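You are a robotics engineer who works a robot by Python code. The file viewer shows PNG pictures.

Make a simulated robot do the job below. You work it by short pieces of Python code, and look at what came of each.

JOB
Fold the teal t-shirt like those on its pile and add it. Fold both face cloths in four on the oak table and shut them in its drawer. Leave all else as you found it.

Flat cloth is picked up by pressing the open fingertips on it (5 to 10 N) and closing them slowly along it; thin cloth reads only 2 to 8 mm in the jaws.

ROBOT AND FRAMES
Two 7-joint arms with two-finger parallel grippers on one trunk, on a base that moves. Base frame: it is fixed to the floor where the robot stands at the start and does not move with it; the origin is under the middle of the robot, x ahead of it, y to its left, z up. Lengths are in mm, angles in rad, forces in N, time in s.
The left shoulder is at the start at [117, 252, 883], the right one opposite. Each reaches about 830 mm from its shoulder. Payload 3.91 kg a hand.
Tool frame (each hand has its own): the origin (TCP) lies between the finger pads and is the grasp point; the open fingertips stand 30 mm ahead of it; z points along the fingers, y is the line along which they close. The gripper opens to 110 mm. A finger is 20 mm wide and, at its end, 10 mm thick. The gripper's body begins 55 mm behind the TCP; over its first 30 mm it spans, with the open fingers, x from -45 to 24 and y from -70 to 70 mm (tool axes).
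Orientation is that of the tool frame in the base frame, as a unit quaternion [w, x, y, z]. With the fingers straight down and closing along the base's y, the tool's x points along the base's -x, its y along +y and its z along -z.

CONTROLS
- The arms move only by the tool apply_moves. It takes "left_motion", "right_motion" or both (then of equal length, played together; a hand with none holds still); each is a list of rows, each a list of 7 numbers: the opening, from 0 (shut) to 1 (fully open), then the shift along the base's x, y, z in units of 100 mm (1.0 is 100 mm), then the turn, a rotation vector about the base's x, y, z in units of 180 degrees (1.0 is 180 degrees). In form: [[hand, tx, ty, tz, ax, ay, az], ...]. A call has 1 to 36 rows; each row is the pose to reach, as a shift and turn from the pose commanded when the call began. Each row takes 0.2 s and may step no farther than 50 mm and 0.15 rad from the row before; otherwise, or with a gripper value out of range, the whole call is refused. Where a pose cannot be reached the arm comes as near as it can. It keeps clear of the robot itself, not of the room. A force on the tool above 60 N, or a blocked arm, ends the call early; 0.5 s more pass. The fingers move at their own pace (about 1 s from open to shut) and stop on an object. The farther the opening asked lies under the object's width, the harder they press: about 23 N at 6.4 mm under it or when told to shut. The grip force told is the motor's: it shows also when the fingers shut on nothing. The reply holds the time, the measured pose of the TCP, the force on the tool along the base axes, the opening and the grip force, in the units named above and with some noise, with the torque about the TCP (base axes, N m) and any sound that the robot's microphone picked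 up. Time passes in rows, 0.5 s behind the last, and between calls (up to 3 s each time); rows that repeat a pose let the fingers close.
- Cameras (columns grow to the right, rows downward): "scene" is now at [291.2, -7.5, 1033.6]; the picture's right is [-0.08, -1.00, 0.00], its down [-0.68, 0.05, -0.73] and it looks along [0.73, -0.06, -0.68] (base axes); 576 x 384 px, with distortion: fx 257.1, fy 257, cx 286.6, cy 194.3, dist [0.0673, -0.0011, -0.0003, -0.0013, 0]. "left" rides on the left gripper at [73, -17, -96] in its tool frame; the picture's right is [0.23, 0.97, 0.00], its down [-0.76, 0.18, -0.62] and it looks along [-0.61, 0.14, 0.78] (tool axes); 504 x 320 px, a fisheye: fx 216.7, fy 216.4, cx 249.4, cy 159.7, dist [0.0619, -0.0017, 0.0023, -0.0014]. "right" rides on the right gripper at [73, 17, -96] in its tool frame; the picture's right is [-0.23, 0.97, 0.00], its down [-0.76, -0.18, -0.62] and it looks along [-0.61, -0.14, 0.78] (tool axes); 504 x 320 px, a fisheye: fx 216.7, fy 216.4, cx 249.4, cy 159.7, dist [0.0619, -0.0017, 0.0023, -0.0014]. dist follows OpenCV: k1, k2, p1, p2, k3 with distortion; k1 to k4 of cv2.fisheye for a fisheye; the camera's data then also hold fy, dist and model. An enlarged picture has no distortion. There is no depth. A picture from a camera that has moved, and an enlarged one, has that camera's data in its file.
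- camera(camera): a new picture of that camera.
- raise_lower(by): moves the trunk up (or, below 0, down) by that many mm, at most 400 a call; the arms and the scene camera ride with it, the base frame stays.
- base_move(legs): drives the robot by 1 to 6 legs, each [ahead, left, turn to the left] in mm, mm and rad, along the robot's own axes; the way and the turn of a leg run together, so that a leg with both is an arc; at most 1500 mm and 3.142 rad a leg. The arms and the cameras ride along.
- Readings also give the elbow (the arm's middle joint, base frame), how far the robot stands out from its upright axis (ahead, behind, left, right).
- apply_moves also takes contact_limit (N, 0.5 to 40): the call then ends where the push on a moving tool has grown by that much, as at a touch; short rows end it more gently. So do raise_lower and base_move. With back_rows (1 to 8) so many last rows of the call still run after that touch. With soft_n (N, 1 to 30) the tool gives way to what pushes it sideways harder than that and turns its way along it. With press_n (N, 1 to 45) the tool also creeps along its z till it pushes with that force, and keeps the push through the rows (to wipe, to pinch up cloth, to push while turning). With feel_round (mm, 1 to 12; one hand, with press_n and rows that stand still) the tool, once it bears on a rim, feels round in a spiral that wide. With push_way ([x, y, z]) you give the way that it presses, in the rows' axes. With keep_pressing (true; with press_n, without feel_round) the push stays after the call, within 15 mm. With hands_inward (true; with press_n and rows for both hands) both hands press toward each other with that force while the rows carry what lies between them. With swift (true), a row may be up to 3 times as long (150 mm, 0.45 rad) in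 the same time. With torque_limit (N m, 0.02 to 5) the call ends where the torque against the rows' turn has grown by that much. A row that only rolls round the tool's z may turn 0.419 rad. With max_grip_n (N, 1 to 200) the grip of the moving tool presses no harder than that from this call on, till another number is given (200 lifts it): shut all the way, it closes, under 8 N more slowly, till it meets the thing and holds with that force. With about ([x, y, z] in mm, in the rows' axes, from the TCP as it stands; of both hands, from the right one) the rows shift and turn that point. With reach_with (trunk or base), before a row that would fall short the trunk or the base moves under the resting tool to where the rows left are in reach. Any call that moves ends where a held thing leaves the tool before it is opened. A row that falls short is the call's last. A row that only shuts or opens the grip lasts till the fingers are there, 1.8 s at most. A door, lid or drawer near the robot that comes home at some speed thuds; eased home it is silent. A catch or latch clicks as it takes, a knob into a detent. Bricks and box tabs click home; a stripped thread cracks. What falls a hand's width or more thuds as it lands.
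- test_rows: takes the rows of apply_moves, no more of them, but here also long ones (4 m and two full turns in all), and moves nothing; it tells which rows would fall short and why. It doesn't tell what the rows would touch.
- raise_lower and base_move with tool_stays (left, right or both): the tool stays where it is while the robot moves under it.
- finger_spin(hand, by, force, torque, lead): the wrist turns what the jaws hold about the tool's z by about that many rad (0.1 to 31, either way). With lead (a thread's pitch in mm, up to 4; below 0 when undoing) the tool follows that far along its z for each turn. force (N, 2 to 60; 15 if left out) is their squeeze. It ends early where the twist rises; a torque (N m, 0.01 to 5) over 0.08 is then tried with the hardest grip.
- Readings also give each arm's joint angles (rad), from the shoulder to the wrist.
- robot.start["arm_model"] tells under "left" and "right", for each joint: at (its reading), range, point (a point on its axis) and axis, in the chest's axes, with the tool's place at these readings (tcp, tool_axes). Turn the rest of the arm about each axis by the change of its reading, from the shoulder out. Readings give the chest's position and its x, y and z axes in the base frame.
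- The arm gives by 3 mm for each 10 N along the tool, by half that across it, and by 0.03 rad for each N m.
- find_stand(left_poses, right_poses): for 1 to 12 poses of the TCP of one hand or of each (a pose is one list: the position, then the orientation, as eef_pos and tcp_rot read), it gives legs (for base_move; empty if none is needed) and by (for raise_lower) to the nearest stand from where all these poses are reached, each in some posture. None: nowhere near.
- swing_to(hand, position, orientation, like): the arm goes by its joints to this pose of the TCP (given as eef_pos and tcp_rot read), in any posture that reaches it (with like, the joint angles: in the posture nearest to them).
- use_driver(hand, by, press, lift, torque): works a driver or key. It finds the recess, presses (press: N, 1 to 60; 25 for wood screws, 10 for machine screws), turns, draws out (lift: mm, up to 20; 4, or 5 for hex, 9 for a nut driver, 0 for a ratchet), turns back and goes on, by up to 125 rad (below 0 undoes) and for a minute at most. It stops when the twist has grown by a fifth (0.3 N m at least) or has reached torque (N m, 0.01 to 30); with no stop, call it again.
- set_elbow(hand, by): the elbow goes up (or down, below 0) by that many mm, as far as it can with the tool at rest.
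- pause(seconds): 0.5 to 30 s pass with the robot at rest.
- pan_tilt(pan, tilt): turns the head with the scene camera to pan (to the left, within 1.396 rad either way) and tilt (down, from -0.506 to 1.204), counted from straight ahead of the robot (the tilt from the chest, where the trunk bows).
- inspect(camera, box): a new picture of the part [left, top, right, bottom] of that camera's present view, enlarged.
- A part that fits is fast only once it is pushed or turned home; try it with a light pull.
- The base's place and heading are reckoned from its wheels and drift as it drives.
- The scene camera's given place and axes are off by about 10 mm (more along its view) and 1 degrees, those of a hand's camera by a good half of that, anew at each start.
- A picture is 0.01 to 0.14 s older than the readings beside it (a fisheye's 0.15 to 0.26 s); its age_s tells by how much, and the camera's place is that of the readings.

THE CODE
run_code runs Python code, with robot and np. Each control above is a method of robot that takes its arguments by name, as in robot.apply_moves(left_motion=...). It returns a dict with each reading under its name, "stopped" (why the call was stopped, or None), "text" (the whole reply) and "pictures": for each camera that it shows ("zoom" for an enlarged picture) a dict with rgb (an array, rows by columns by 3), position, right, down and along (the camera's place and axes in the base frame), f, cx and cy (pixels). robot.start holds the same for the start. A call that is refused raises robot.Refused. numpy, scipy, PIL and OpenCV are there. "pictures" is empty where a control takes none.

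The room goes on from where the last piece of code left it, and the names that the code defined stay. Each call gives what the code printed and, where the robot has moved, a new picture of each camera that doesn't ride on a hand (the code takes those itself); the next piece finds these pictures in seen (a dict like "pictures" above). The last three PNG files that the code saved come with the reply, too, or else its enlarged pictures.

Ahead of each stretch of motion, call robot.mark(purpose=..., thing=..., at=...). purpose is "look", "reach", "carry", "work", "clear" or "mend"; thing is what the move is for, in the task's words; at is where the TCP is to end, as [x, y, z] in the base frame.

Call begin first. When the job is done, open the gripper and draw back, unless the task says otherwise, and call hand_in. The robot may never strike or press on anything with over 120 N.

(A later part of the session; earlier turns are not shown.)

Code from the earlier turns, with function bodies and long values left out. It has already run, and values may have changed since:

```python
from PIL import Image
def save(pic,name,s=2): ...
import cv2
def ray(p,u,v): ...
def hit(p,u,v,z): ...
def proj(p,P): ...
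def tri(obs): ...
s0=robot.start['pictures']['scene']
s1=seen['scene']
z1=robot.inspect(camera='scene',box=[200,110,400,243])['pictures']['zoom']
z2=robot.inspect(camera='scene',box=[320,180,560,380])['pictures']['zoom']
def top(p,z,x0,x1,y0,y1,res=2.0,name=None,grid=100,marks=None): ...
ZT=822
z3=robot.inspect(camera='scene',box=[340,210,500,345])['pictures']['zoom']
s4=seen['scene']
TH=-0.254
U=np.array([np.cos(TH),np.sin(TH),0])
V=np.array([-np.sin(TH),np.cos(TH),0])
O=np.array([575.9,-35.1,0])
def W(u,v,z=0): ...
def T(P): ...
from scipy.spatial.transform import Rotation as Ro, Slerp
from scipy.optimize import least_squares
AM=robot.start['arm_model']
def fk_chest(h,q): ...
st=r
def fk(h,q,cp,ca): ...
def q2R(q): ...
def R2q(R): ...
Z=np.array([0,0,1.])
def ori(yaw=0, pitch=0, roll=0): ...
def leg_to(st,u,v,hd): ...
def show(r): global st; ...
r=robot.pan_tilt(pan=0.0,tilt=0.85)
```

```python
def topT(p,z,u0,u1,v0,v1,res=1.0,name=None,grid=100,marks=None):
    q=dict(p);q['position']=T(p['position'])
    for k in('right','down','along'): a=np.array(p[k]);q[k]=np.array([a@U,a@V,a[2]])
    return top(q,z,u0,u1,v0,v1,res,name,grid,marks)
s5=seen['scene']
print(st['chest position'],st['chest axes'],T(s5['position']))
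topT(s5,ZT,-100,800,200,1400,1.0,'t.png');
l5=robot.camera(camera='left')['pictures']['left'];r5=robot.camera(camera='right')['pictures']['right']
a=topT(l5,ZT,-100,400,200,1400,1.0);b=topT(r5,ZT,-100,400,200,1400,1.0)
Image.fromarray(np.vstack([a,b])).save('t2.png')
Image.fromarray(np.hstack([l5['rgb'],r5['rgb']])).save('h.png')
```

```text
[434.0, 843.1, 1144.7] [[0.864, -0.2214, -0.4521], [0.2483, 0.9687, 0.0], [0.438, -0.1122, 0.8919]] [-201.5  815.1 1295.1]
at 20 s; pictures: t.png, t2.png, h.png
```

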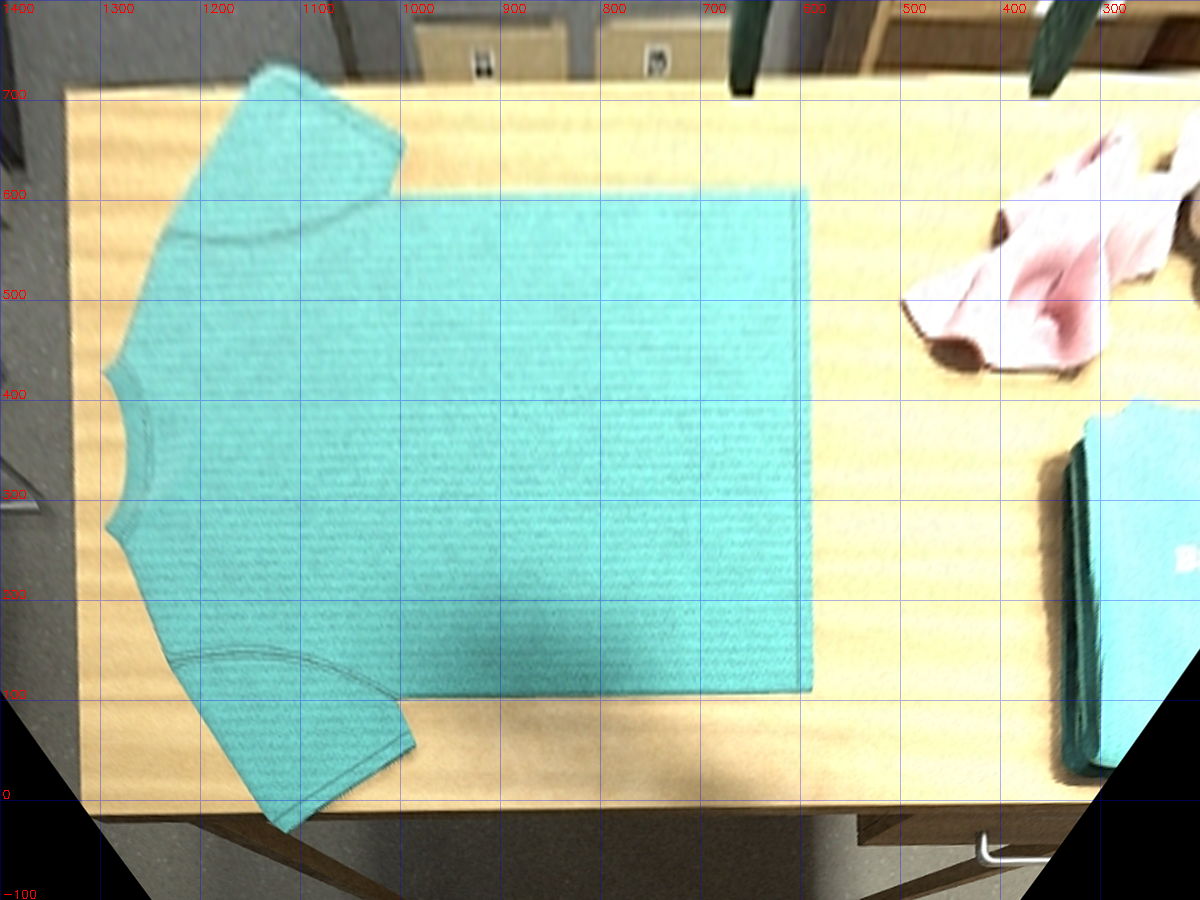

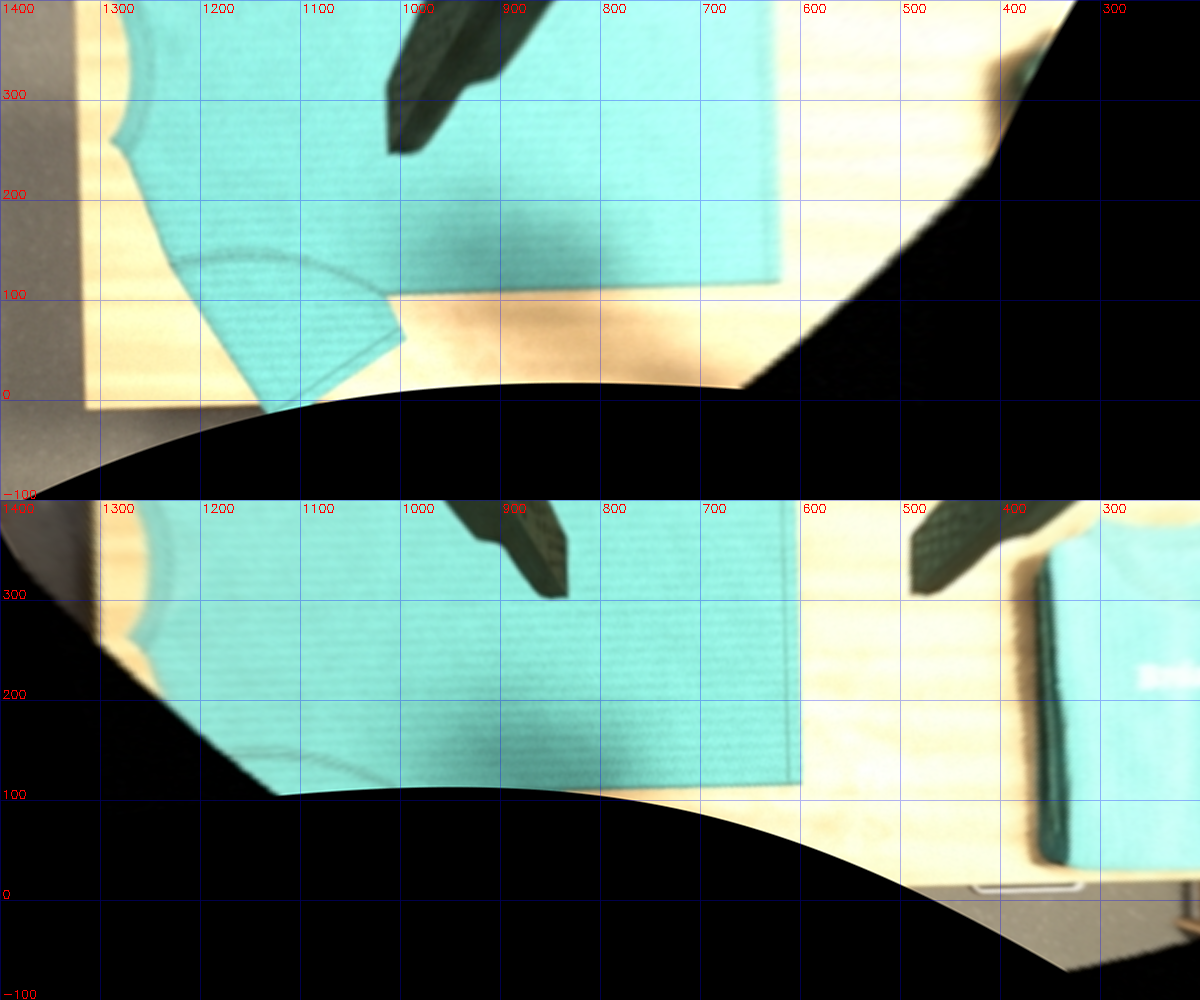

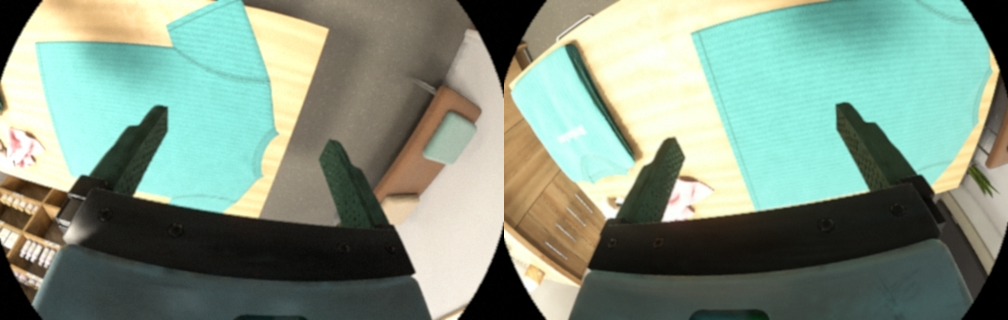

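```python
ZT=803
def pose(h,r=None):
    r=r or st;return np.array(r[h+'_eef_pos'],float),q2R(r[h+'_tcp_rot'])
GR={'left':1.0,'right':1.0}
from scipy.interpolate import PchipInterpolator
def plan(paths,step=40,rstep=0.13,n=None,ease=True,start=None):
    # paths: {hand:[(tablepos,R or None,open_mm or None),...]} equal counts; smooth through waypoints
    K=len(next(iter(paths.values())));D={}
    seg=np.zeros(K)
    for h,wp in paths.items():
        p0,R0=start[h] if start else pose(h);P=[p0];Rs=[R0];G=[GR[h]]
        for p,R,g in wp:
            P.append(P[-1] if p is None else W(*p));Rs.append(Rs[-1] if R is None else R);G.append(G[-1] if g is None else g/110)
        D[h]=(np.array(P),Ro.from_matrix(np.array(Rs)),np.array(G))
        for i in range(K):
            seg[i]=max(seg[i],np.linalg.norm(P[i+1]-P[i])/step,Ro.from_matrix(Rs[i+1]@Rs[i].T).magnitude()/rstep,0.05)
    t=np.r_[0,np.cumsum(seg)];N=n or max(1,int(np.ceil(t[-1]*(1.2 if ease else 1))))
    while True:
        s=np.arange(1,N+1)/N
        if ease and N>3: s=s-0.6*np.sin(2*np.pi*s)/(2*np.pi)*0.5
        tt=np.clip(s*t[-1],0,t[-1]);out={};ok=True
        for h,(P,Rs,G) in D.items():
            pp=PchipInterpolator(t,P)(tt) if K>1 else P[0]+np.outer(tt/t[-1],P[1]-P[0])
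            rr=Slerp(t,Rs)(tt);gg=np.interp(tt,t,G)
            rv=(rr*Rs[0].inv()).as_rotvec()
            out[h]=[[float(np.clip(g,0,1))]+((p-P[0])/100).tolist()+(v/np.pi).tolist() for g,p,v in zip(gg,pp,rv)]
            dp=np.linalg.norm(np.diff(np.vstack([P[0],pp]),axis=0),axis=1).max()
            allr=Ro.concatenate([Rs[0],rr]);dr=(allr[1:]*allr[:-1].inv()).magnitude().max()
            if dp>49.5 or dr>0.148: ok=False
        if ok: return out
        N+=1
def test(paths,**k):
    o=plan(paths,**k);print('rows',len(next(iter(o.values()))))
    t=robot.test_rows(**{h+'_motion':v for h,v in o.items()});print(t['text']);return o
def go(paths,step=40,rstep=0.13,n=None,ease=True,hold=0,quiet=False,**kw):
    o=plan(paths,step,rstep,n,ease)
    for h in o: o[h]+= [o[h][-1]]*hold
    assert len(next(iter(o.values())))<=36,len(next(iter(o.values())))
    r=robot.apply_moves(**{h+'_motion':v for h,v in o.items()},**kw)
    for h in o: GR[h]=o[h][-1][0]
    global st;st=r
    if not quiet or r['stopped']: show(r)
    return r
def cam(c): return robot.camera(camera=c)['pictures'][c]
def hands(name='h.png',s=2):
    l=cam('left');r_=cam('right')
    im=Image.fromarray(np.vstack([l['rgb'],r_['rgb']]));im.resize((im.width*s,im.height*s),Image.LANCZOS).save(name);return l,r_
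P={'left':[((44,1128,890),ori(33),46)],'right':[((146,617,890),ori(90),46)]}
test(P);
```

```text
rows 15
every row is in reach
at 20 s; pictures: scene
```

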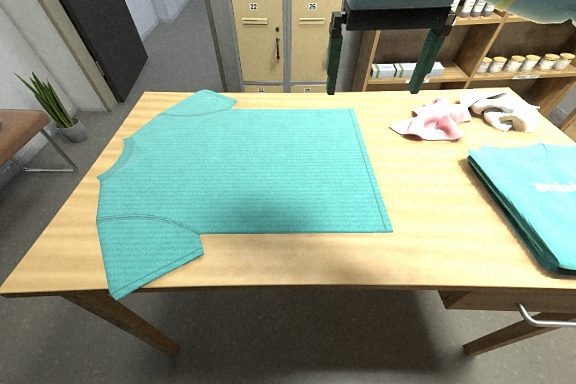

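```python
st5=st
robot.mark(purpose='reach',thing='teal t-shirt',at=list(W(44,1128,833)))
r=go(P)
l6,r6=hands();s6=cam('scene');st6=st
a=topT(l6,ZT,-100,250,950,1350,0.7);b=topT(r6,ZT,-100,250,450,850,0.7)
Image.fromarray(np.hstack([a,b])).save('t2.png')
```

```text
t 23.9 stop None base [-404.2  817. ] 0.001 chest z 1143.5 out [610.0, 290.0, 610.0, 500.0]
  left [  43.9 1127.5  889.4] F [0.0, 0.4, -0.4] w 46.0 g 0.1 elb [-162.  1348.7 1140.1] q [2.12, 1.09, -1.83, 2.01, -1.62, 1.38, -1.66]
  right [146.3 617.1 889.7] F [0.0, -0.4, -0.1] w 46.0 g 0.1 elb [ -57.8  386.1 1100.9] q [1.92, 0.65, -1.56, 1.59, 1.47, -1.51, -0.63]
  >> ["left joints allow a turn about the tool's z of: [1.222, -4.538]", "right joints allow a turn about the tool's z of: [3.665, -2.269]"]
at 24 s; pictures: scene, h.png, t2.png
```

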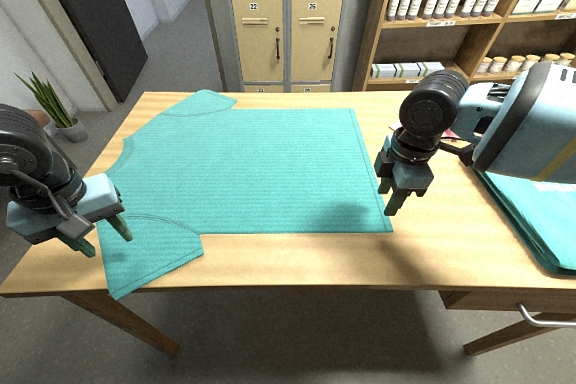

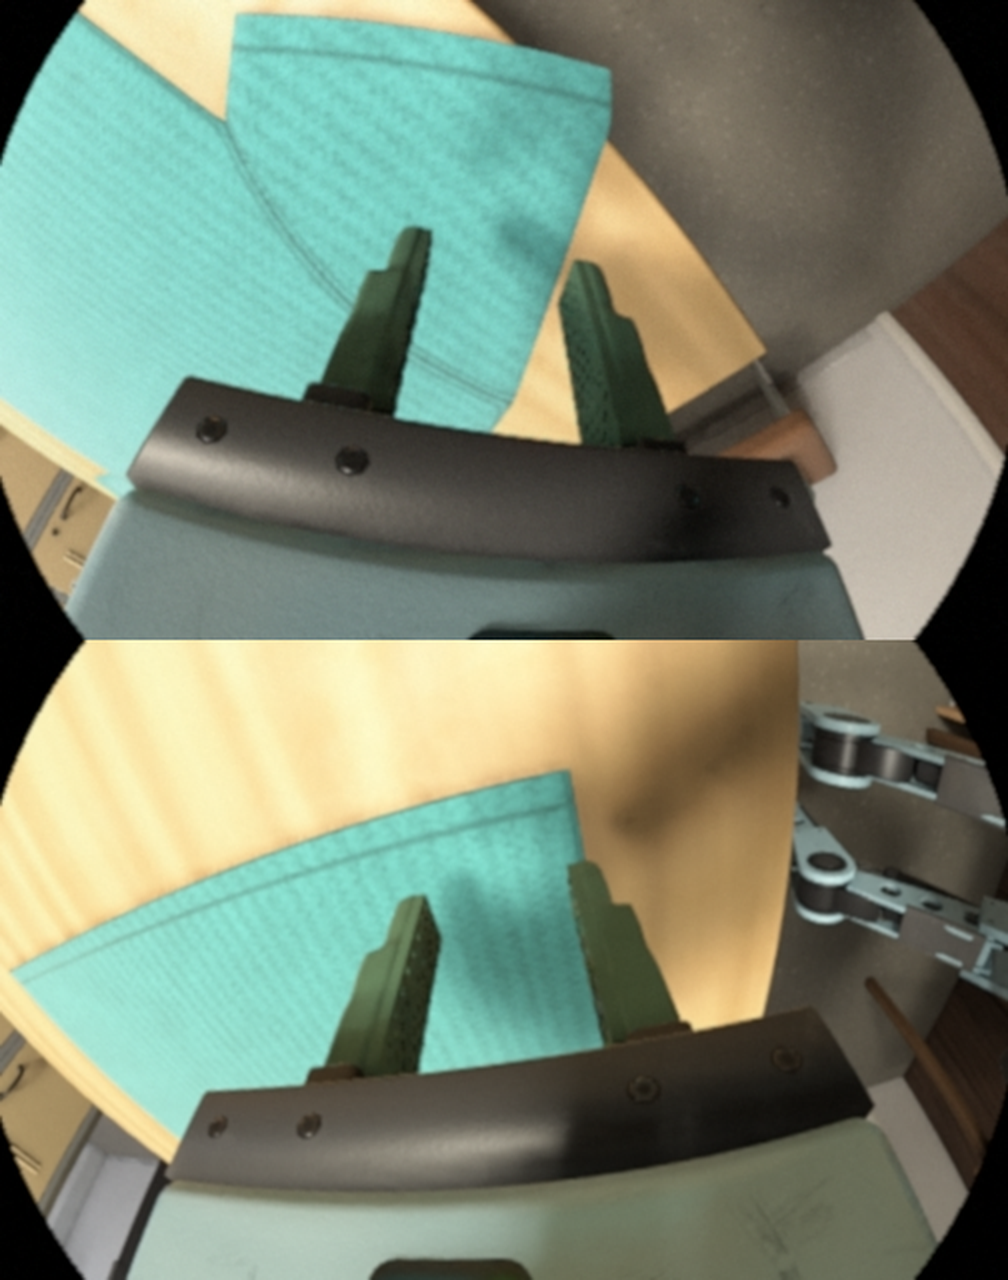

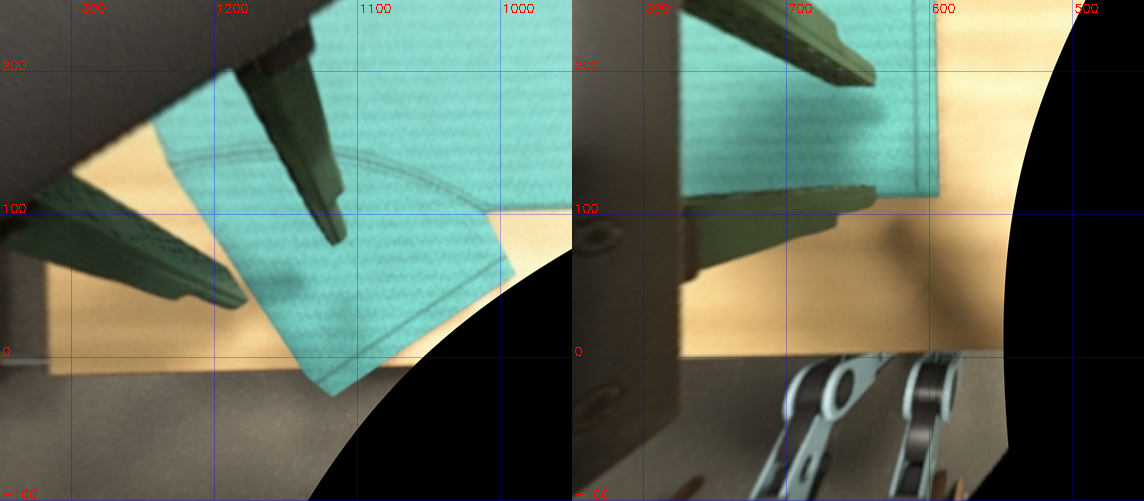

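```python
zz=robot.inspect(camera='right',box=[380,0,504,200])['pictures']['zoom'];save(zz,'z.png',2)
def hitv(p,u,v,vv):
    d=ray(p,u,v);o=np.array(p['position']);return T(o+d*(vv-T(o)[1])/(d@V))
for vv in (680,700,720): print('knee R',hitv(r6,420,56,vv),'knee L',hitv(r6,412,116,2*817-vv), 'thighL',hitv(r6,500,150,2*817-vv))
X,e=tri([(r5,692-504,33),(r6,284.5,65.5)]);print('hem',T(X),e)
X,e=tri([(l5,167,24),(l6,118,7)]);print('cuff',T(X),e)
X,e=tri([(l5,329,29.5),(l6,382.5,177)]);print('corner',T(X),e)
X,e=tri([(l5,172,47),(l6,113,61)]);print('pit',T(X),e)
```

```text
knee R [-237.1  680.   540.7] knee L [-380.2  954.   371. ] thighL [-585.2  954.   633.4]
knee R [-291.2  700.   475.1] knee L [-355.3  934.   401. ] thighL [-550.3  934.   650.6]
knee R [-345.3  720.   409.5] knee L [-330.4  914.   431. ] thighL [-515.4  914.   667.8]
hem [114.8 595.2 802. ] [array([-0.8, -1.3]), array([-3.1,  1.2])]
cuff [ 62.  986.5 794.2] [array([-0.2, -0.1]), array([0.4, 0.6])]
corner [  -9.3 1324.7  797.9] [array([ 0.2, -0.6]), array([-0.9,  0.5])]
pit [ 114.3 1002.4  781.4] [array([0.8, 0.2]), array([-1.5, -1.1])]
at 24 s; pictures: z.png
```

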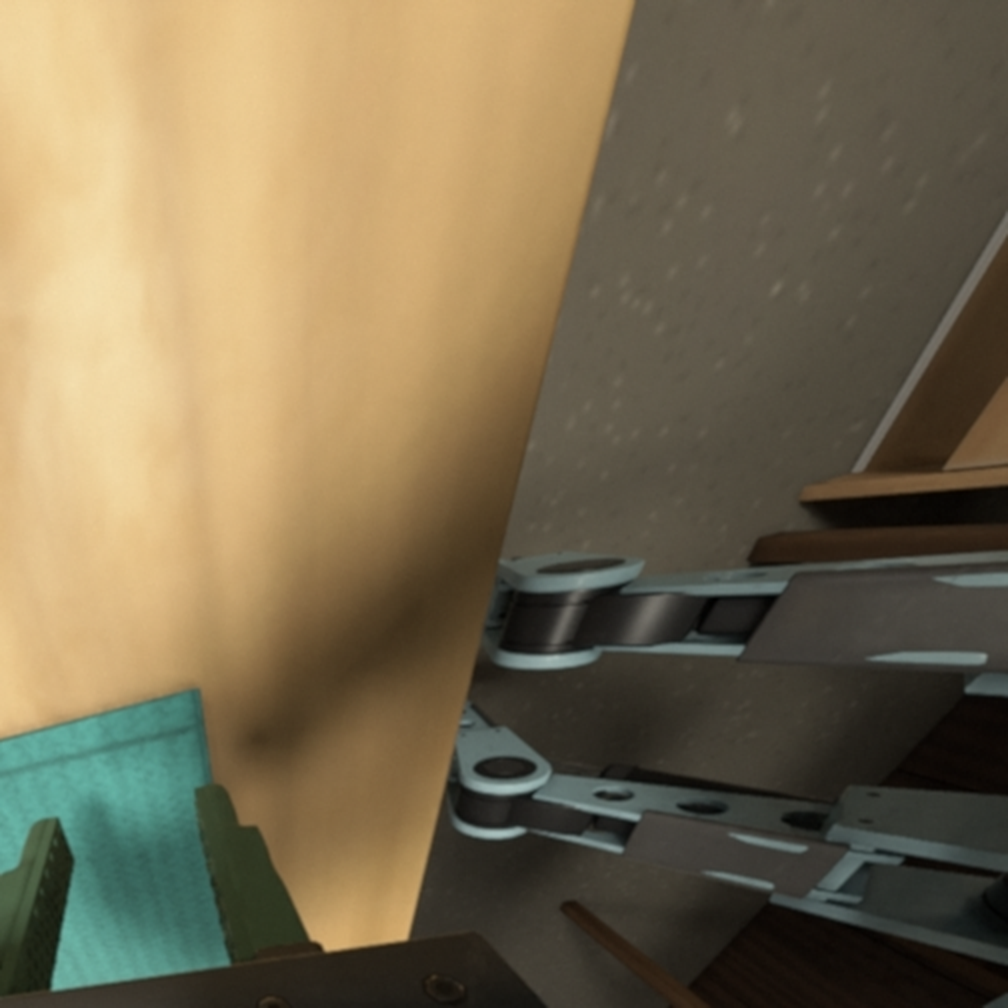

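```python
robot.mark(purpose='reach',thing='teal t-shirt',at=list(W(48,1128,830)))
r=go({'left':[((48,1128,840),ori(34),46)],'right':[((151,613,840),ori(91),46)]},step=25,quiet=True)
def still(hs,n,g=None):
    return {h+'_motion':[[GR[h] if g is None else g,0,0,0,0,0,0]]*n for h in hs}
r=robot.apply_moves(**still(['left','right'],3),press_n=7);show(r)
l7,r7=hands()
```

```text
t 25.9 stop None base [-404.2  817. ] 0.001 chest z 1143.4 out [610.0, 290.0, 600.0, 490.0]
  left [  48.4 1128.5  832.5] F [-0.4, 0.4, -0.2] w 46.0 g 0.0 elb [-153.2 1342.7 1116.9] q [2.0, 1.06, -1.87, 1.95, -1.72, 1.27, -1.62]
  right [151.3 612.4 832.7] F [-0.3, -0.7, 2.8] w 46.0 g 0.0 elb [ -59.2  391.9 1073.1] q [1.83, 0.63, -1.58, 1.52, 1.4, -1.42, -0.67]
  >> ["left joints allow a turn about the tool's z of: [1.396, -4.538]", "right joints allow a turn about the tool's z of: [3.665, -2.269]"]
at 27 s; pictures: scene, h.png
```

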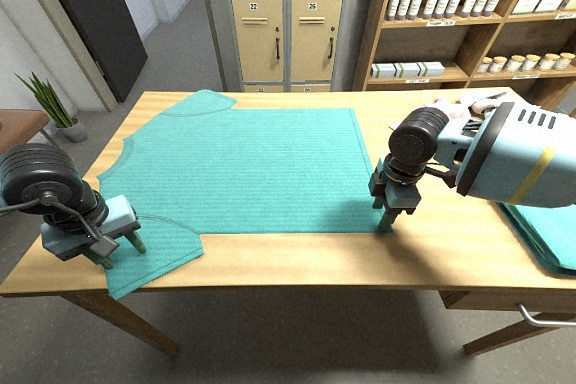

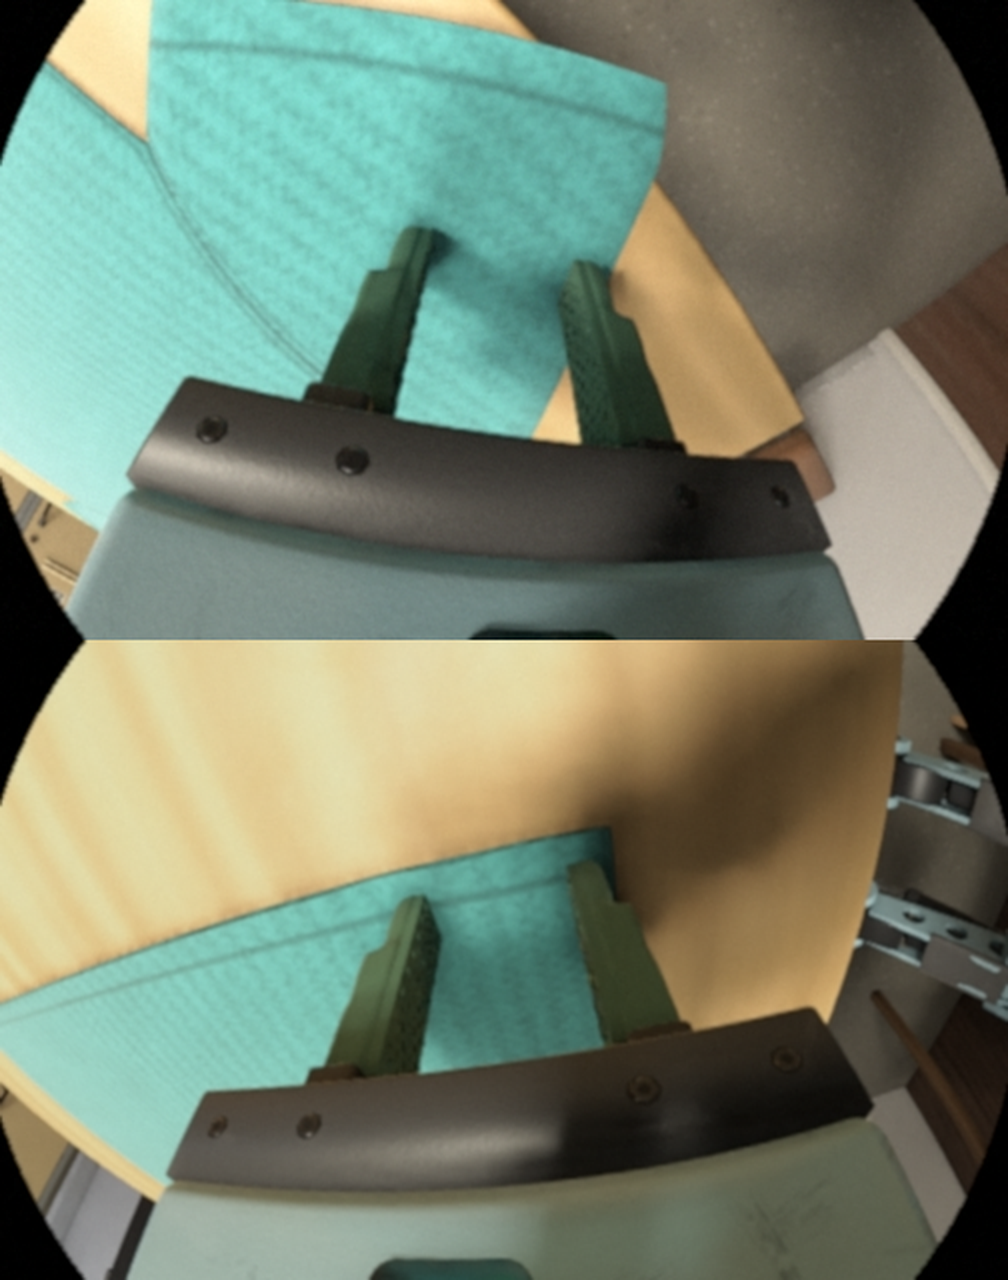

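```python
def pinch(hs,n0=6,n1=10,press=7,n2=2,shift=None,**kw):
    o={}
    for h in hs:
        g0=GR[h];rows=[[g0,0,0,0,0,0,0]]*n0
        sh=np.zeros(3) if not shift or h not in shift else (shift[h][0]*U+shift[h][1]*V)/100
        for i in range(1,n1+1): rows.append([g0*(1-i/n1)]+(sh*i/n1).tolist()+[0,0,0])
        rows+=[rows[-1]]*n2;o[h+'_motion']=rows;GR[h]=0.
    r=robot.apply_moves(**o,press_n=press,**kw);show(r);return r
robot.mark(purpose='work',thing='teal t-shirt',at=list(W(48,1128,828)))
r=pinch(['left','right'])
l8,r8=hands()
```

```text
t 36.9 stop None base [-404.2  817. ] 0.001 chest z 1143.3 out [610.0, 290.0, 600.0, 490.0]
  left [  48.7 1127.8  828.4] F [-1.5, 1.8, 8.6] w 4.2 g 7.4 elb [-151.6 1340.9 1114.8] q [1.98, 1.05, -1.86, 1.94, -1.73, 1.26, -1.62]
  right [151.4 613.4 832.5] F [1.6, 0.2, 5.8] w 4.4 g 22.8 elb [ -59.1  390.9 1070.8] q [1.82, 0.63, -1.58, 1.52, 1.4, -1.41, -0.67]
  >> ["left joints allow a turn about the tool's z of: [1.396, -4.538]", "right joints allow a turn about the tool's z of: [3.665, -2.269]"]
at 37 s; pictures: scene, h.png
```

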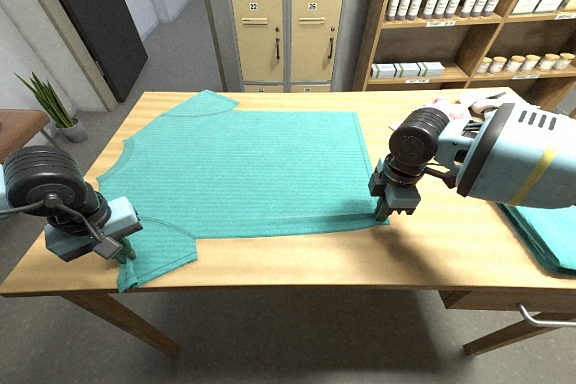

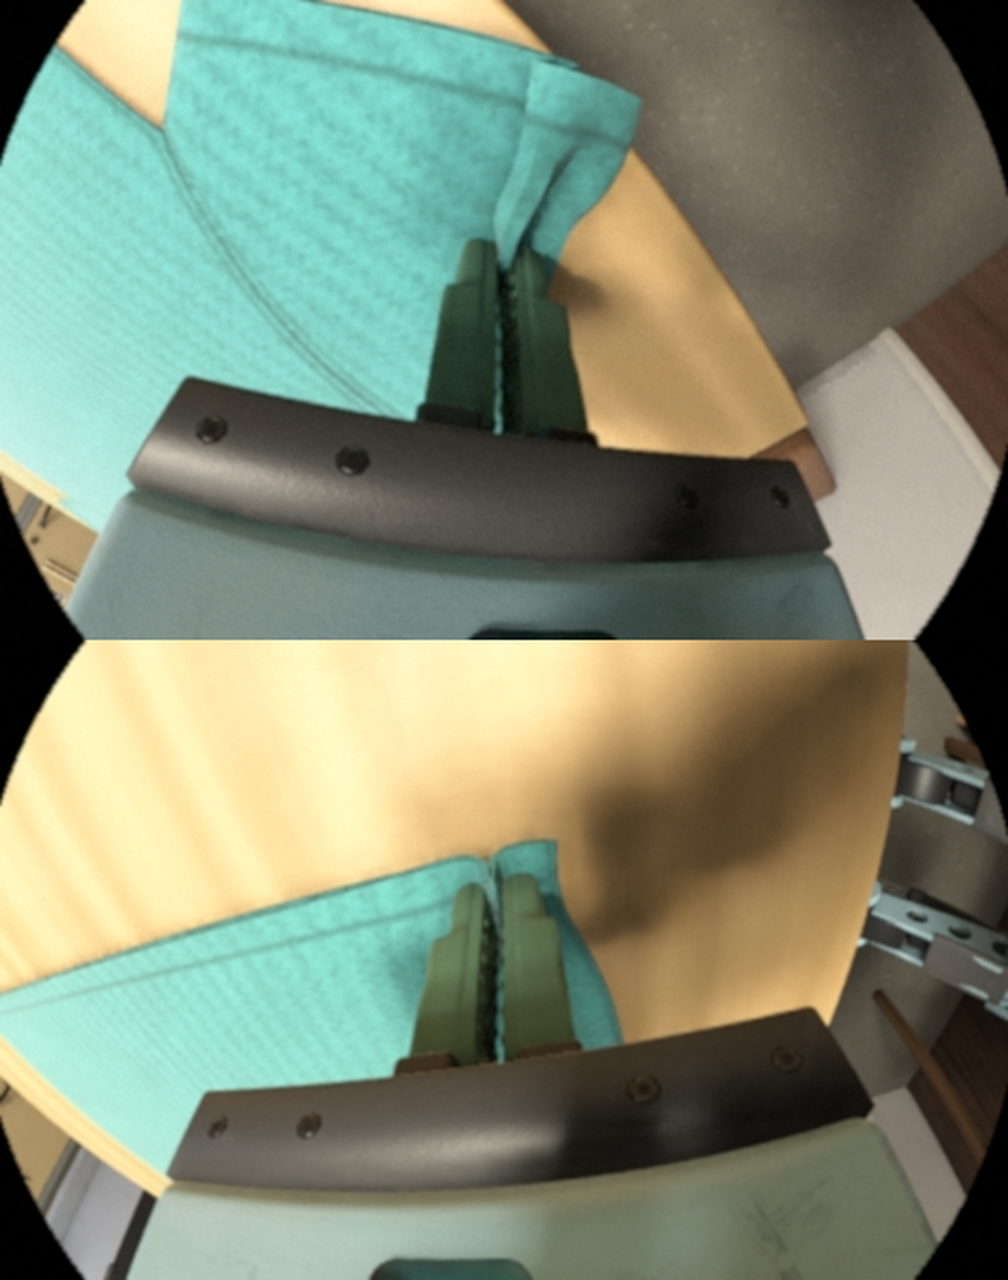

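```python
ZT=801
robot.mark(purpose='work',thing='teal t-shirt',at=list(W(-104,1130,850)))
P={'left':[((40,1129,843),None,0),((-104,1132,850),None,0)],'right':[((143,613,846),None,0),((-1,613,850),None,0)]}
test(P,step=18)
r=go(P,step=18)
s9=cam('scene');l9,r9=hands()
topT(s9,ZT,-200,700,400,1400,1.0,'t.png');
```

```text
rows 11
every row is in reach
t 39.6 stop None base [-404.2  817. ] 0.001 chest z 1142.2 out [460.0, 290.0, 640.0, 560.0]
  left [-104.6 1132.1  846.4] F [0.6, -0.5, -0.1] w 4.0 g 6.9 elb [-256.1 1389.3 1115.1] q [1.93, 1.4, -1.87, 2.49, -1.92, 1.35, -1.41]
  right [ -1.3 611.8 845.1] F [0.0, 0.1, -0.4] w 4.4 g 22.8 elb [-111.2  325.7 1073. ] q [1.79, 0.88, -1.6, 2.16, 1.31, -1.47, -0.28]
  >> ["left joints allow a turn about the tool's z of: [1.571, -4.363]", "right joints allow a turn about the tool's z of: [3.316, -2.793]"]
at 40 s; pictures: scene, h.png, t.png
```

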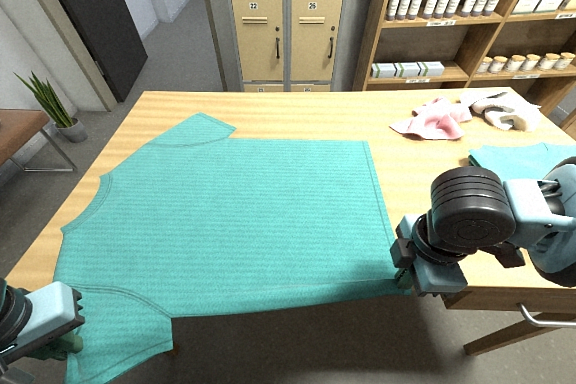

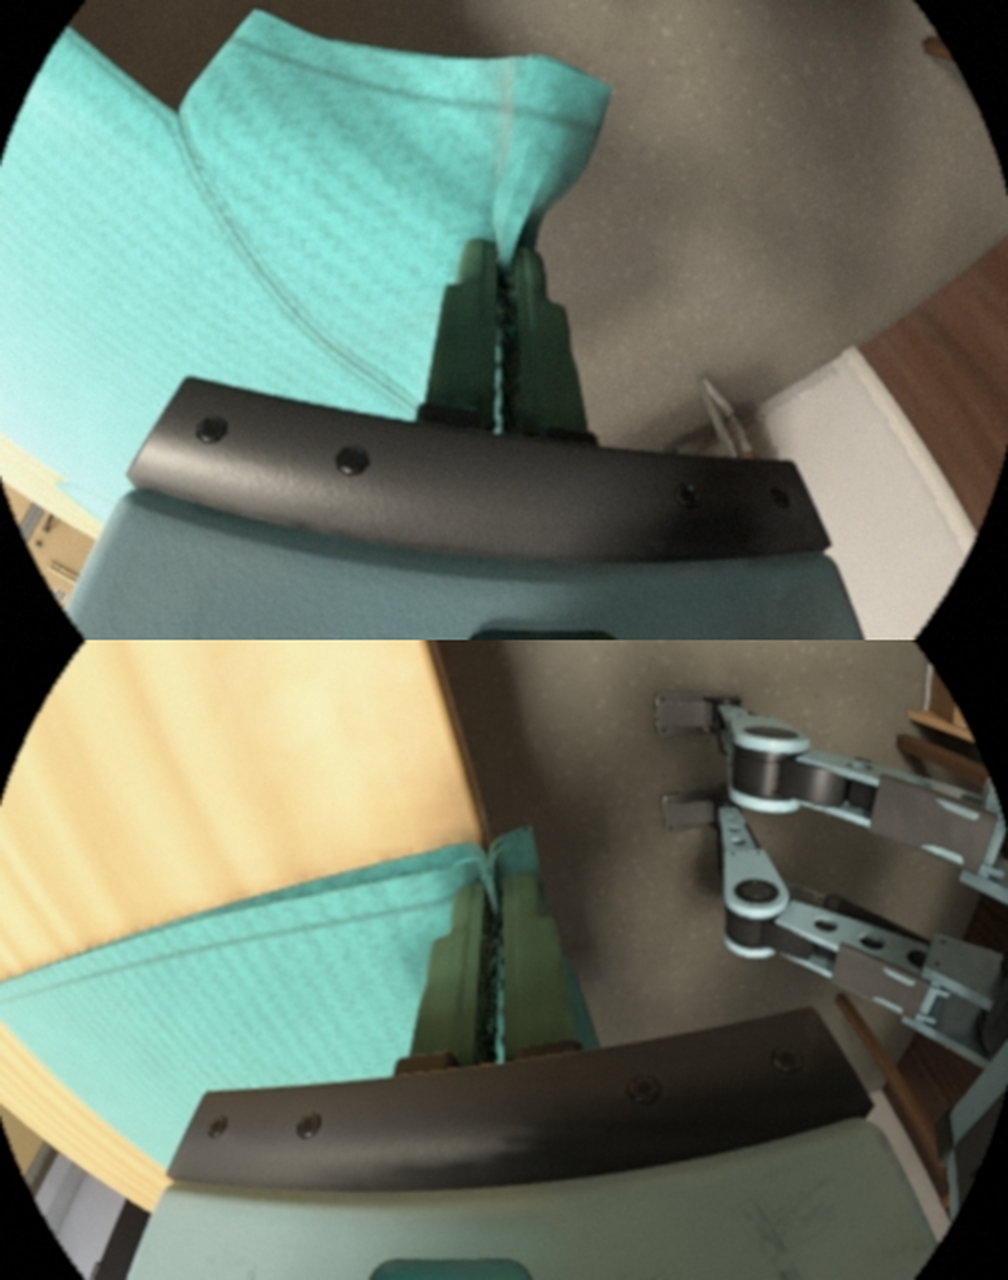

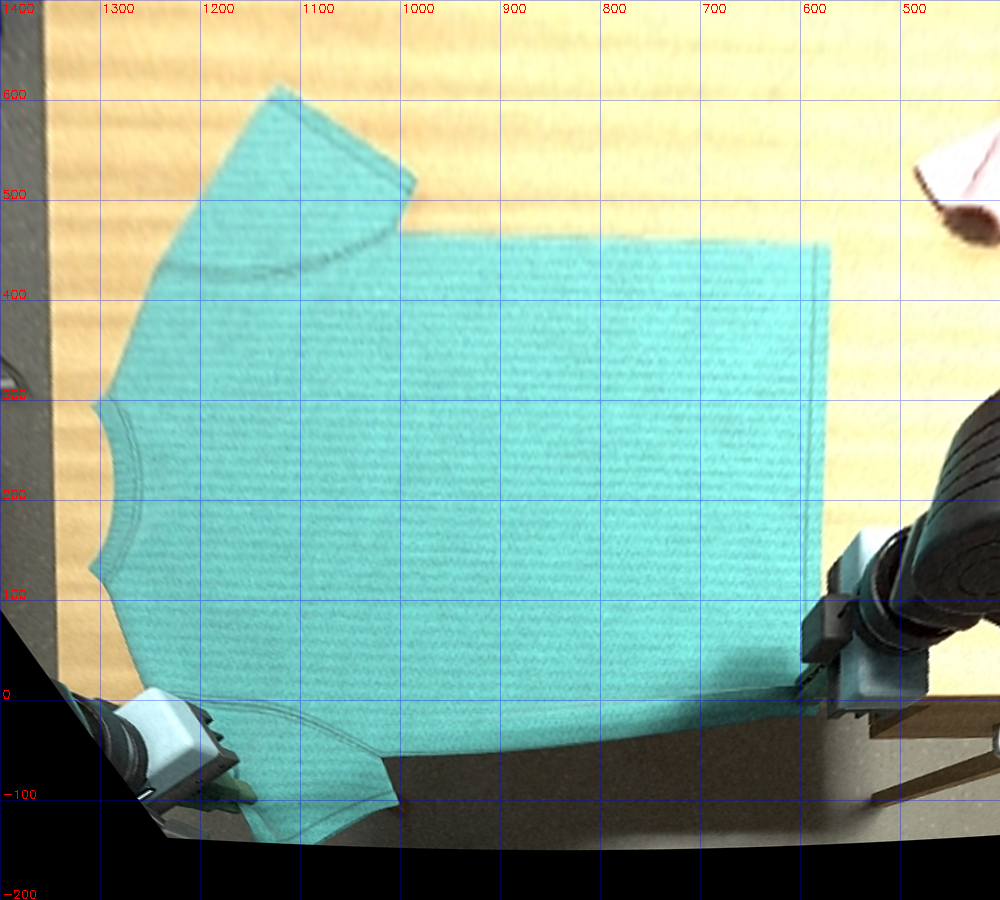

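```python
def crops(items,name,half=14,s=8,cols=5):
    tiles=[]
    for p,u,v in items:
        M=np.array([[s,0,-s*(u-half)],[0,s,-s*(v-half)]],float)
        t=cv2.warpAffine(p['rgb'],M,(2*half*s,2*half*s),flags=cv2.INTER_CUBIC);c=half*s
        cv2.drawMarker(t,(c,c),(255,0,0),cv2.MARKER_CROSS,10,1);cv2.putText(t,'%d:%.0f,%.0f'%(len(tiles),u,v),(2,12),0,0.4,(255,0,0),1);tiles.append(t)
    while len(tiles)%cols: tiles.append(tiles[0]*0)
    Image.fromarray(np.vstack([np.hstack(tiles[i:i+cols]) for i in range(0,len(tiles),cols)])).save(name)
def tips(h,r):
    p,R=pose(h,r);w=r[h+'_width'];return [p+R@np.array([0,s*(w/2+5),30]) for s in(-1,1)]
it=[(s5,392.5,232),(s5,203,254),(s5,201,234),(s5,355,109),(s5,145,91),(s5,97,177),(s5,508,87.5)]
for sp,sr,h in ((s5,st5,'right'),(s6,st6,'right'),(s6,st6,'left')):
    for t in tips(h,sr): it.append((sp,*proj(sp,t)[0]))
it+=[(s4,344.5,218.5),(s4,403,99),(s4,56,98),(s4,180,44),(s4,213.5,136),(s4,278,82),(s0,286,166.5),(s0,321,35),(s0,144,32),(s1,541,305),(s1,286,135),(s1,388,106)]
print([(round(u,1),round(v,1)) for p,u,v in it[7:13]])
crops(it,'c.png')
```

```text
[(np.float64(402.9), np.float64(102.0)), (np.float64(326.1), np.float64(103.2)), (np.float64(376.8), np.float64(197.0)), (np.float64(383.1), np.float64(217.5)), (np.float64(134.5), np.float64(242.5)), (np.float64(99.8), np.float64(257.5))]
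at 40 s; pictures: c.png
```

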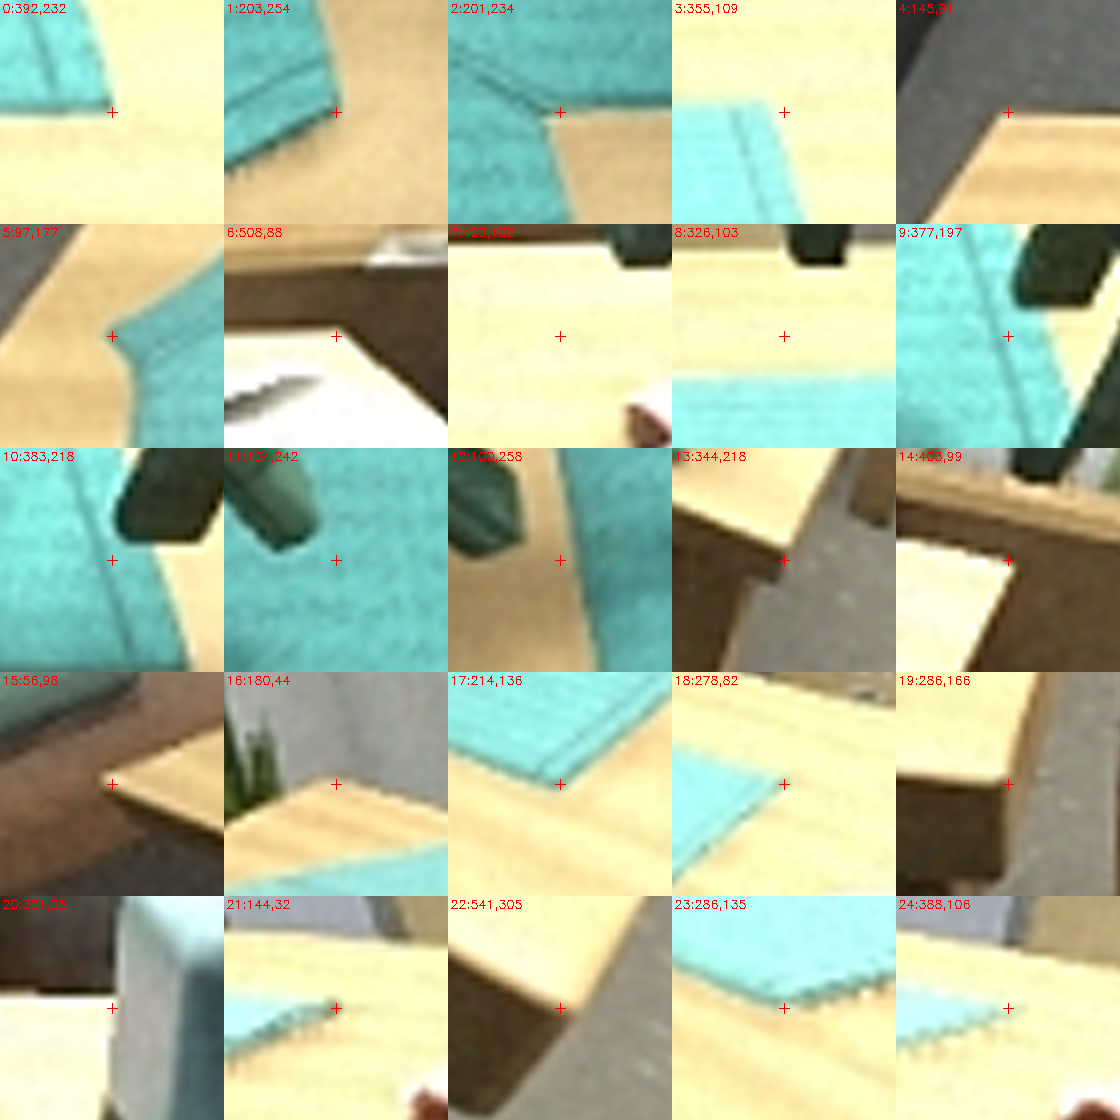

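```python
def corr(p,x):
    B=np.stack([p['right'],p['down'],p['along']],1).astype(float)
    B2=B@Ro.from_rotvec(x[3:6]).as_matrix();q=dict(p)
    q['position']=np.array(p['position'])+B@x[:3];q['right'],q['down'],q['along']=B2.T;return q
tp5=tips('right',st5);tp6=tips('right',st6);tl6=tips('left',st6)
known=[(s5,W(113,594,802),392.3,231.5,1),(s5,W(60,988,802),203.6,253.2,1),(s5,W(102,1008,802),199.2,234.6,1),
 (s5,tp5[0],414,92.2,.7),(s5,tp5[1],330.5,93.2,.7),(s6,tp6[0],382.5,192,1),(s6,tp6[1],389.3,213.8,1),(s6,tl6[0],128.5,238.8,.7),(s6,tl6[1],90.8,254.8,.7)]
# first stand observations: names -> pixels
ob0=[(s4,'NR',345.3,216.8),(s4,'FR',403.8,100),(s4,'NL',54.8,97.3),(s4,'FL',180,43.5),(s4,'hN',213,136.5),(s4,'hF',278,81.5),(s0,'NR',285.3,166),(s0,'hF',144.3,31.7),(s1,'NR',543.3,305.5),(s1,'hN',285.7,134),(s1,'hF',388.3,106.6),
 (z2,'NR',325,347),(z2,'FR',500,99),(z1,'NL',21,158),(z1,'hN',321,313),(z1,'hF',531,205)]
ob1=[(s5,'hN',392.3,231.5),(s5,'hF',353,107.8),(s5,'FL',143.8,91.5),(s5,'FR',508.3,86.7)]
def pts_(x):
    u0,v0,a,Wd,Dp=x[6:11];e1=np.array([np.cos(a),np.sin(a)]);e2=np.array([-np.sin(a),np.cos(a)]);o=np.array([u0,v0])
    return {'NR':(*o,800),'FR':(*(o+Dp*e1),800),'NL':(*(o+Wd*e2),800),'FL':(*(o+Dp*e1+Wd*e2),800),'hN':(x[11],x[12],802),'hF':(x[13],x[14],802)}
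def res(x):
    Pn=pts_(x);e=[]
    for p,X,u,v,w in known: e+=list((proj(corr(p,x),X)[0]-[u,v])*w)
    for p,n,u,v in ob1: e+=list(proj(corr(p,x),W(*Pn[n]))[0]-[u,v])
    c,s=np.cos(x[17]),np.sin(x[17])
    for p,n,u,v in ob0:
        a=np.array(Pn[n]);d=a[:2]-[-400,800];d=np.array([c*d[0]-s*d[1],s*d[0]+c*d[1]])+[-400,800]+x[15:17]
        e+=list((proj(corr(p,x),W(*d,a[2]))[0]-[u,v])*257/p['f'])
    e+=list((np.array(Pn['NL'][:2])-[-10,1321])/3)
    e+=list(x[:3]/[10,10,15])+list(x[3:6]/0.02)
    return np.array(e)
x0=np.r_[np.zeros(6),0,20,0,1300,720,113,594,610,594,0,0,0]
so=least_squares(res,x0,x_scale=np.r_[[1]*3,[.002]*3,1,1,.002,[1]*8,.002],loss='soft_l1')
np.set_printoptions(precision=3,suppress=True);print(so.x);np.set_printoptions(precision=1,suppress=True);print(so.fun)
XC=so.x[:6].copy()
def sc(): return corr(cam('scene'),XC)
def zoom(box,name=None,s=1,c='scene'):
    p=robot.inspect(camera=c,box=box)['pictures']['zoom']
    if name: save(p,name,s)
    return corr(p,XC) if c=='scene' else p
print(pts_(so.x))
topT(corr(s9,XC),802,-200,700,400,1400,1.0,'t.png');
topT(corr(z3,XC),845,-50,450,-50,450,0.6,'t2.png');
for a,b in (((78,111),(174*.5,300*.5)),((258,134),(672*.5,680*.5))):
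    X,e=tri([(corr(s0,XC),*a),(corr(z3,XC),*b)]);print(T(X),e)
```

```text
[  -1.587    4.336   20.597   -0.01    -0.004   -0.002   13.948   28.795
    0.019 1292.455  713.922  115.579  593.676  603.574  602.302    3.359
  -11.83    -0.014]
[ 0.1  0.7 -0.3  0.  -0.9  0.6 -0.9 -1.   0.3 -0.7 -0.2  0.6 -0.2  0.1
  1.3  0.1  2.3 -0.2 -0.1 -0.3 -0.4  0.5  0.5 -0.1  0.1 -0.  -0.3  0.2
  0.1 -0.3 -0.  -0.  -0.9 -0.4  0.3 -0.1  0.6  0.2 -0.   0.4 -0.6 -0.1
  0.4 -0.8 -0.2  0.8  1.8 -0.2 -0.5  0.1  0.1  0.2  0.2 -0.6 -0.3  0.2
 -0.3  0.3 -0.4  0.  -0.2  0.4  1.4 -0.5 -0.2 -0.1]
{'NR': (np.float64(13.948413257994627), np.float64(28.795273698067398), 800), 'FR': (np.float64(727.7361161639333), np.float64(42.650372558104266), 800), 'NL': (np.float64(-11.134273706696856), np.float64(1321.0064439031876), 800), 'FL': (np.float64(702.6534291992418), np.float64(1334.8615427632244), 800), 'hN': (np.float64(115.57911666222599), np.float64(593.6764895724466), 802), 'hF': (np.float64(603.5739291314221), np.float64(602.3022375457006), 802)}
[ 29.9 319.  834.9] [array([-1.7,  1.4]), array([ 2.6, -1. ])]
[ 33.4  55.5 829. ] [array([-0.8,  0.3]), array([1.5, 0.4])]
at 40 s; pictures: t.png, t2.png
```

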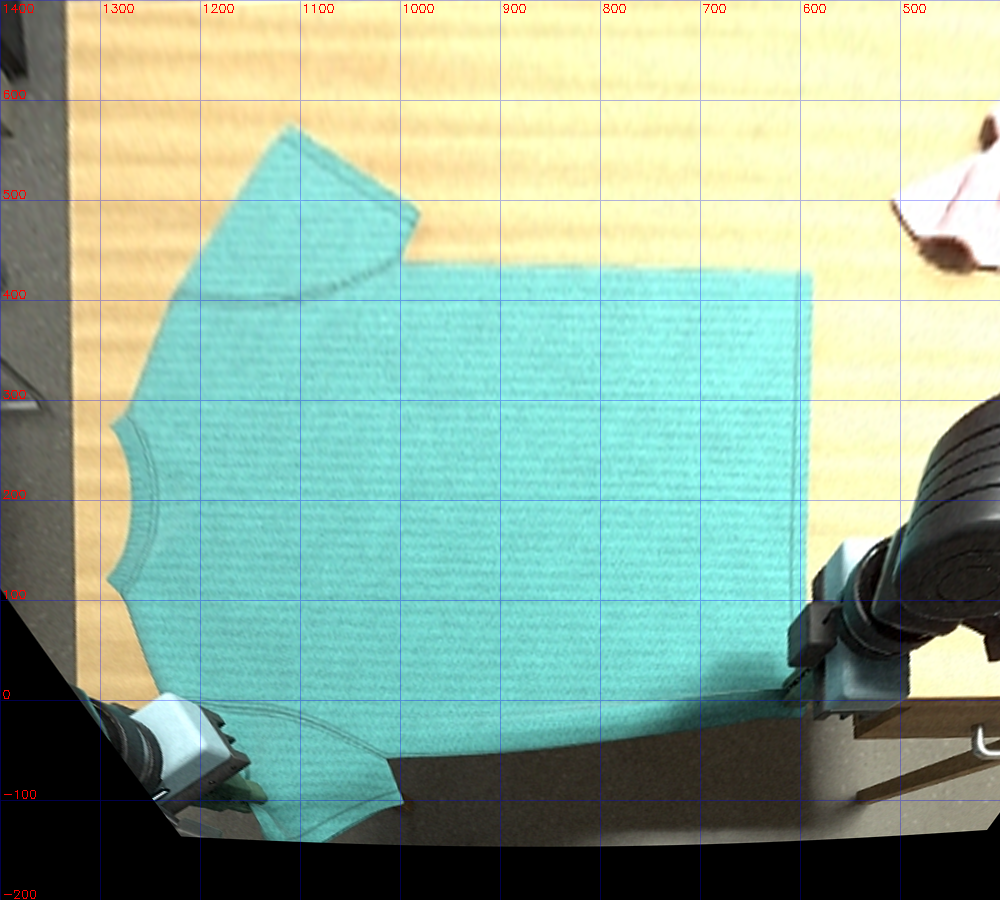

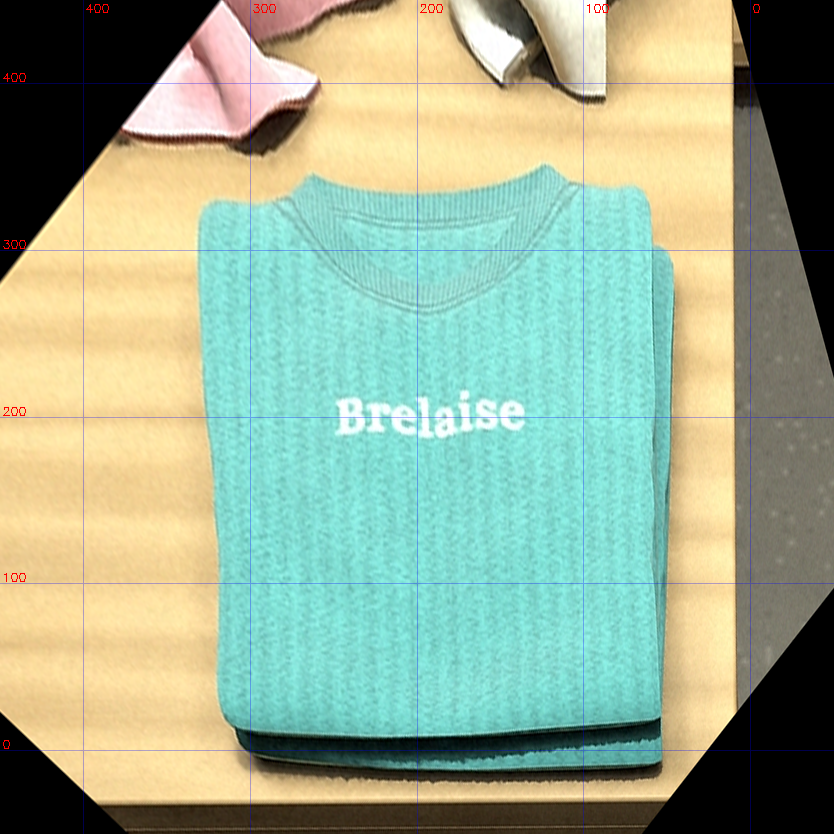

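```python
ZL,ZR=828.4,832.3   # TCP heights at touch on one layer
Lp=[];Rp=[]
for th in (35,65,90,115,145,165,180):
    a=np.radians(th);f=th/180
    Lp.append(((54.5-158.5*np.cos(a),1132-7*f,ZL+18-6*f+118*np.sin(a)),ori(34+110*min(1,f*1.08)),0))
    Rp.append(((44-45*np.cos(a),612-2*f,ZR+13-2*f+30*np.sin(a)),ori(91-2*f),0))
P={'left':Lp,'right':Rp}
test(P,step=26,rstep=0.11)
robot.mark(purpose='work',thing='teal t-shirt',at=list(W(*Lp[-1][0])))
r=go(P,step=26,rstep=0.11)
s=sc();l,r_=hands()
topT(s,806,-100,700,400,1400,1.0,'t.png');
```

```text
rows 23
every row is in reach
t 45.0 stop None base [-404.2  817. ] 0.001 chest z 1142.4 out [720.0, 290.0, 500.0, 520.0]
  left [ 213.5 1125.5  840.3] F [-0.9, -0.7, 0.4] w 4.2 g 7.6 elb [ -61.5 1247.6 1102. ] q [1.95, 0.66, -1.74, 1.18, -1.55, 1.33, -0.11]
  right [ 89.1 611.  844.5] F [0.5, 0.5, 1.2] w 4.4 g 22.9 elb [ -82.3  357.1 1076.1] q [1.82, 0.76, -1.58, 1.82, 1.37, -1.45, -0.48]
  >> ["left joints allow a turn about the tool's z of: [2.793, -3.142]", "right joints allow a turn about the tool's z of: [3.491, -2.443]"]
at 45 s; pictures: scene, h.png, t.png
```

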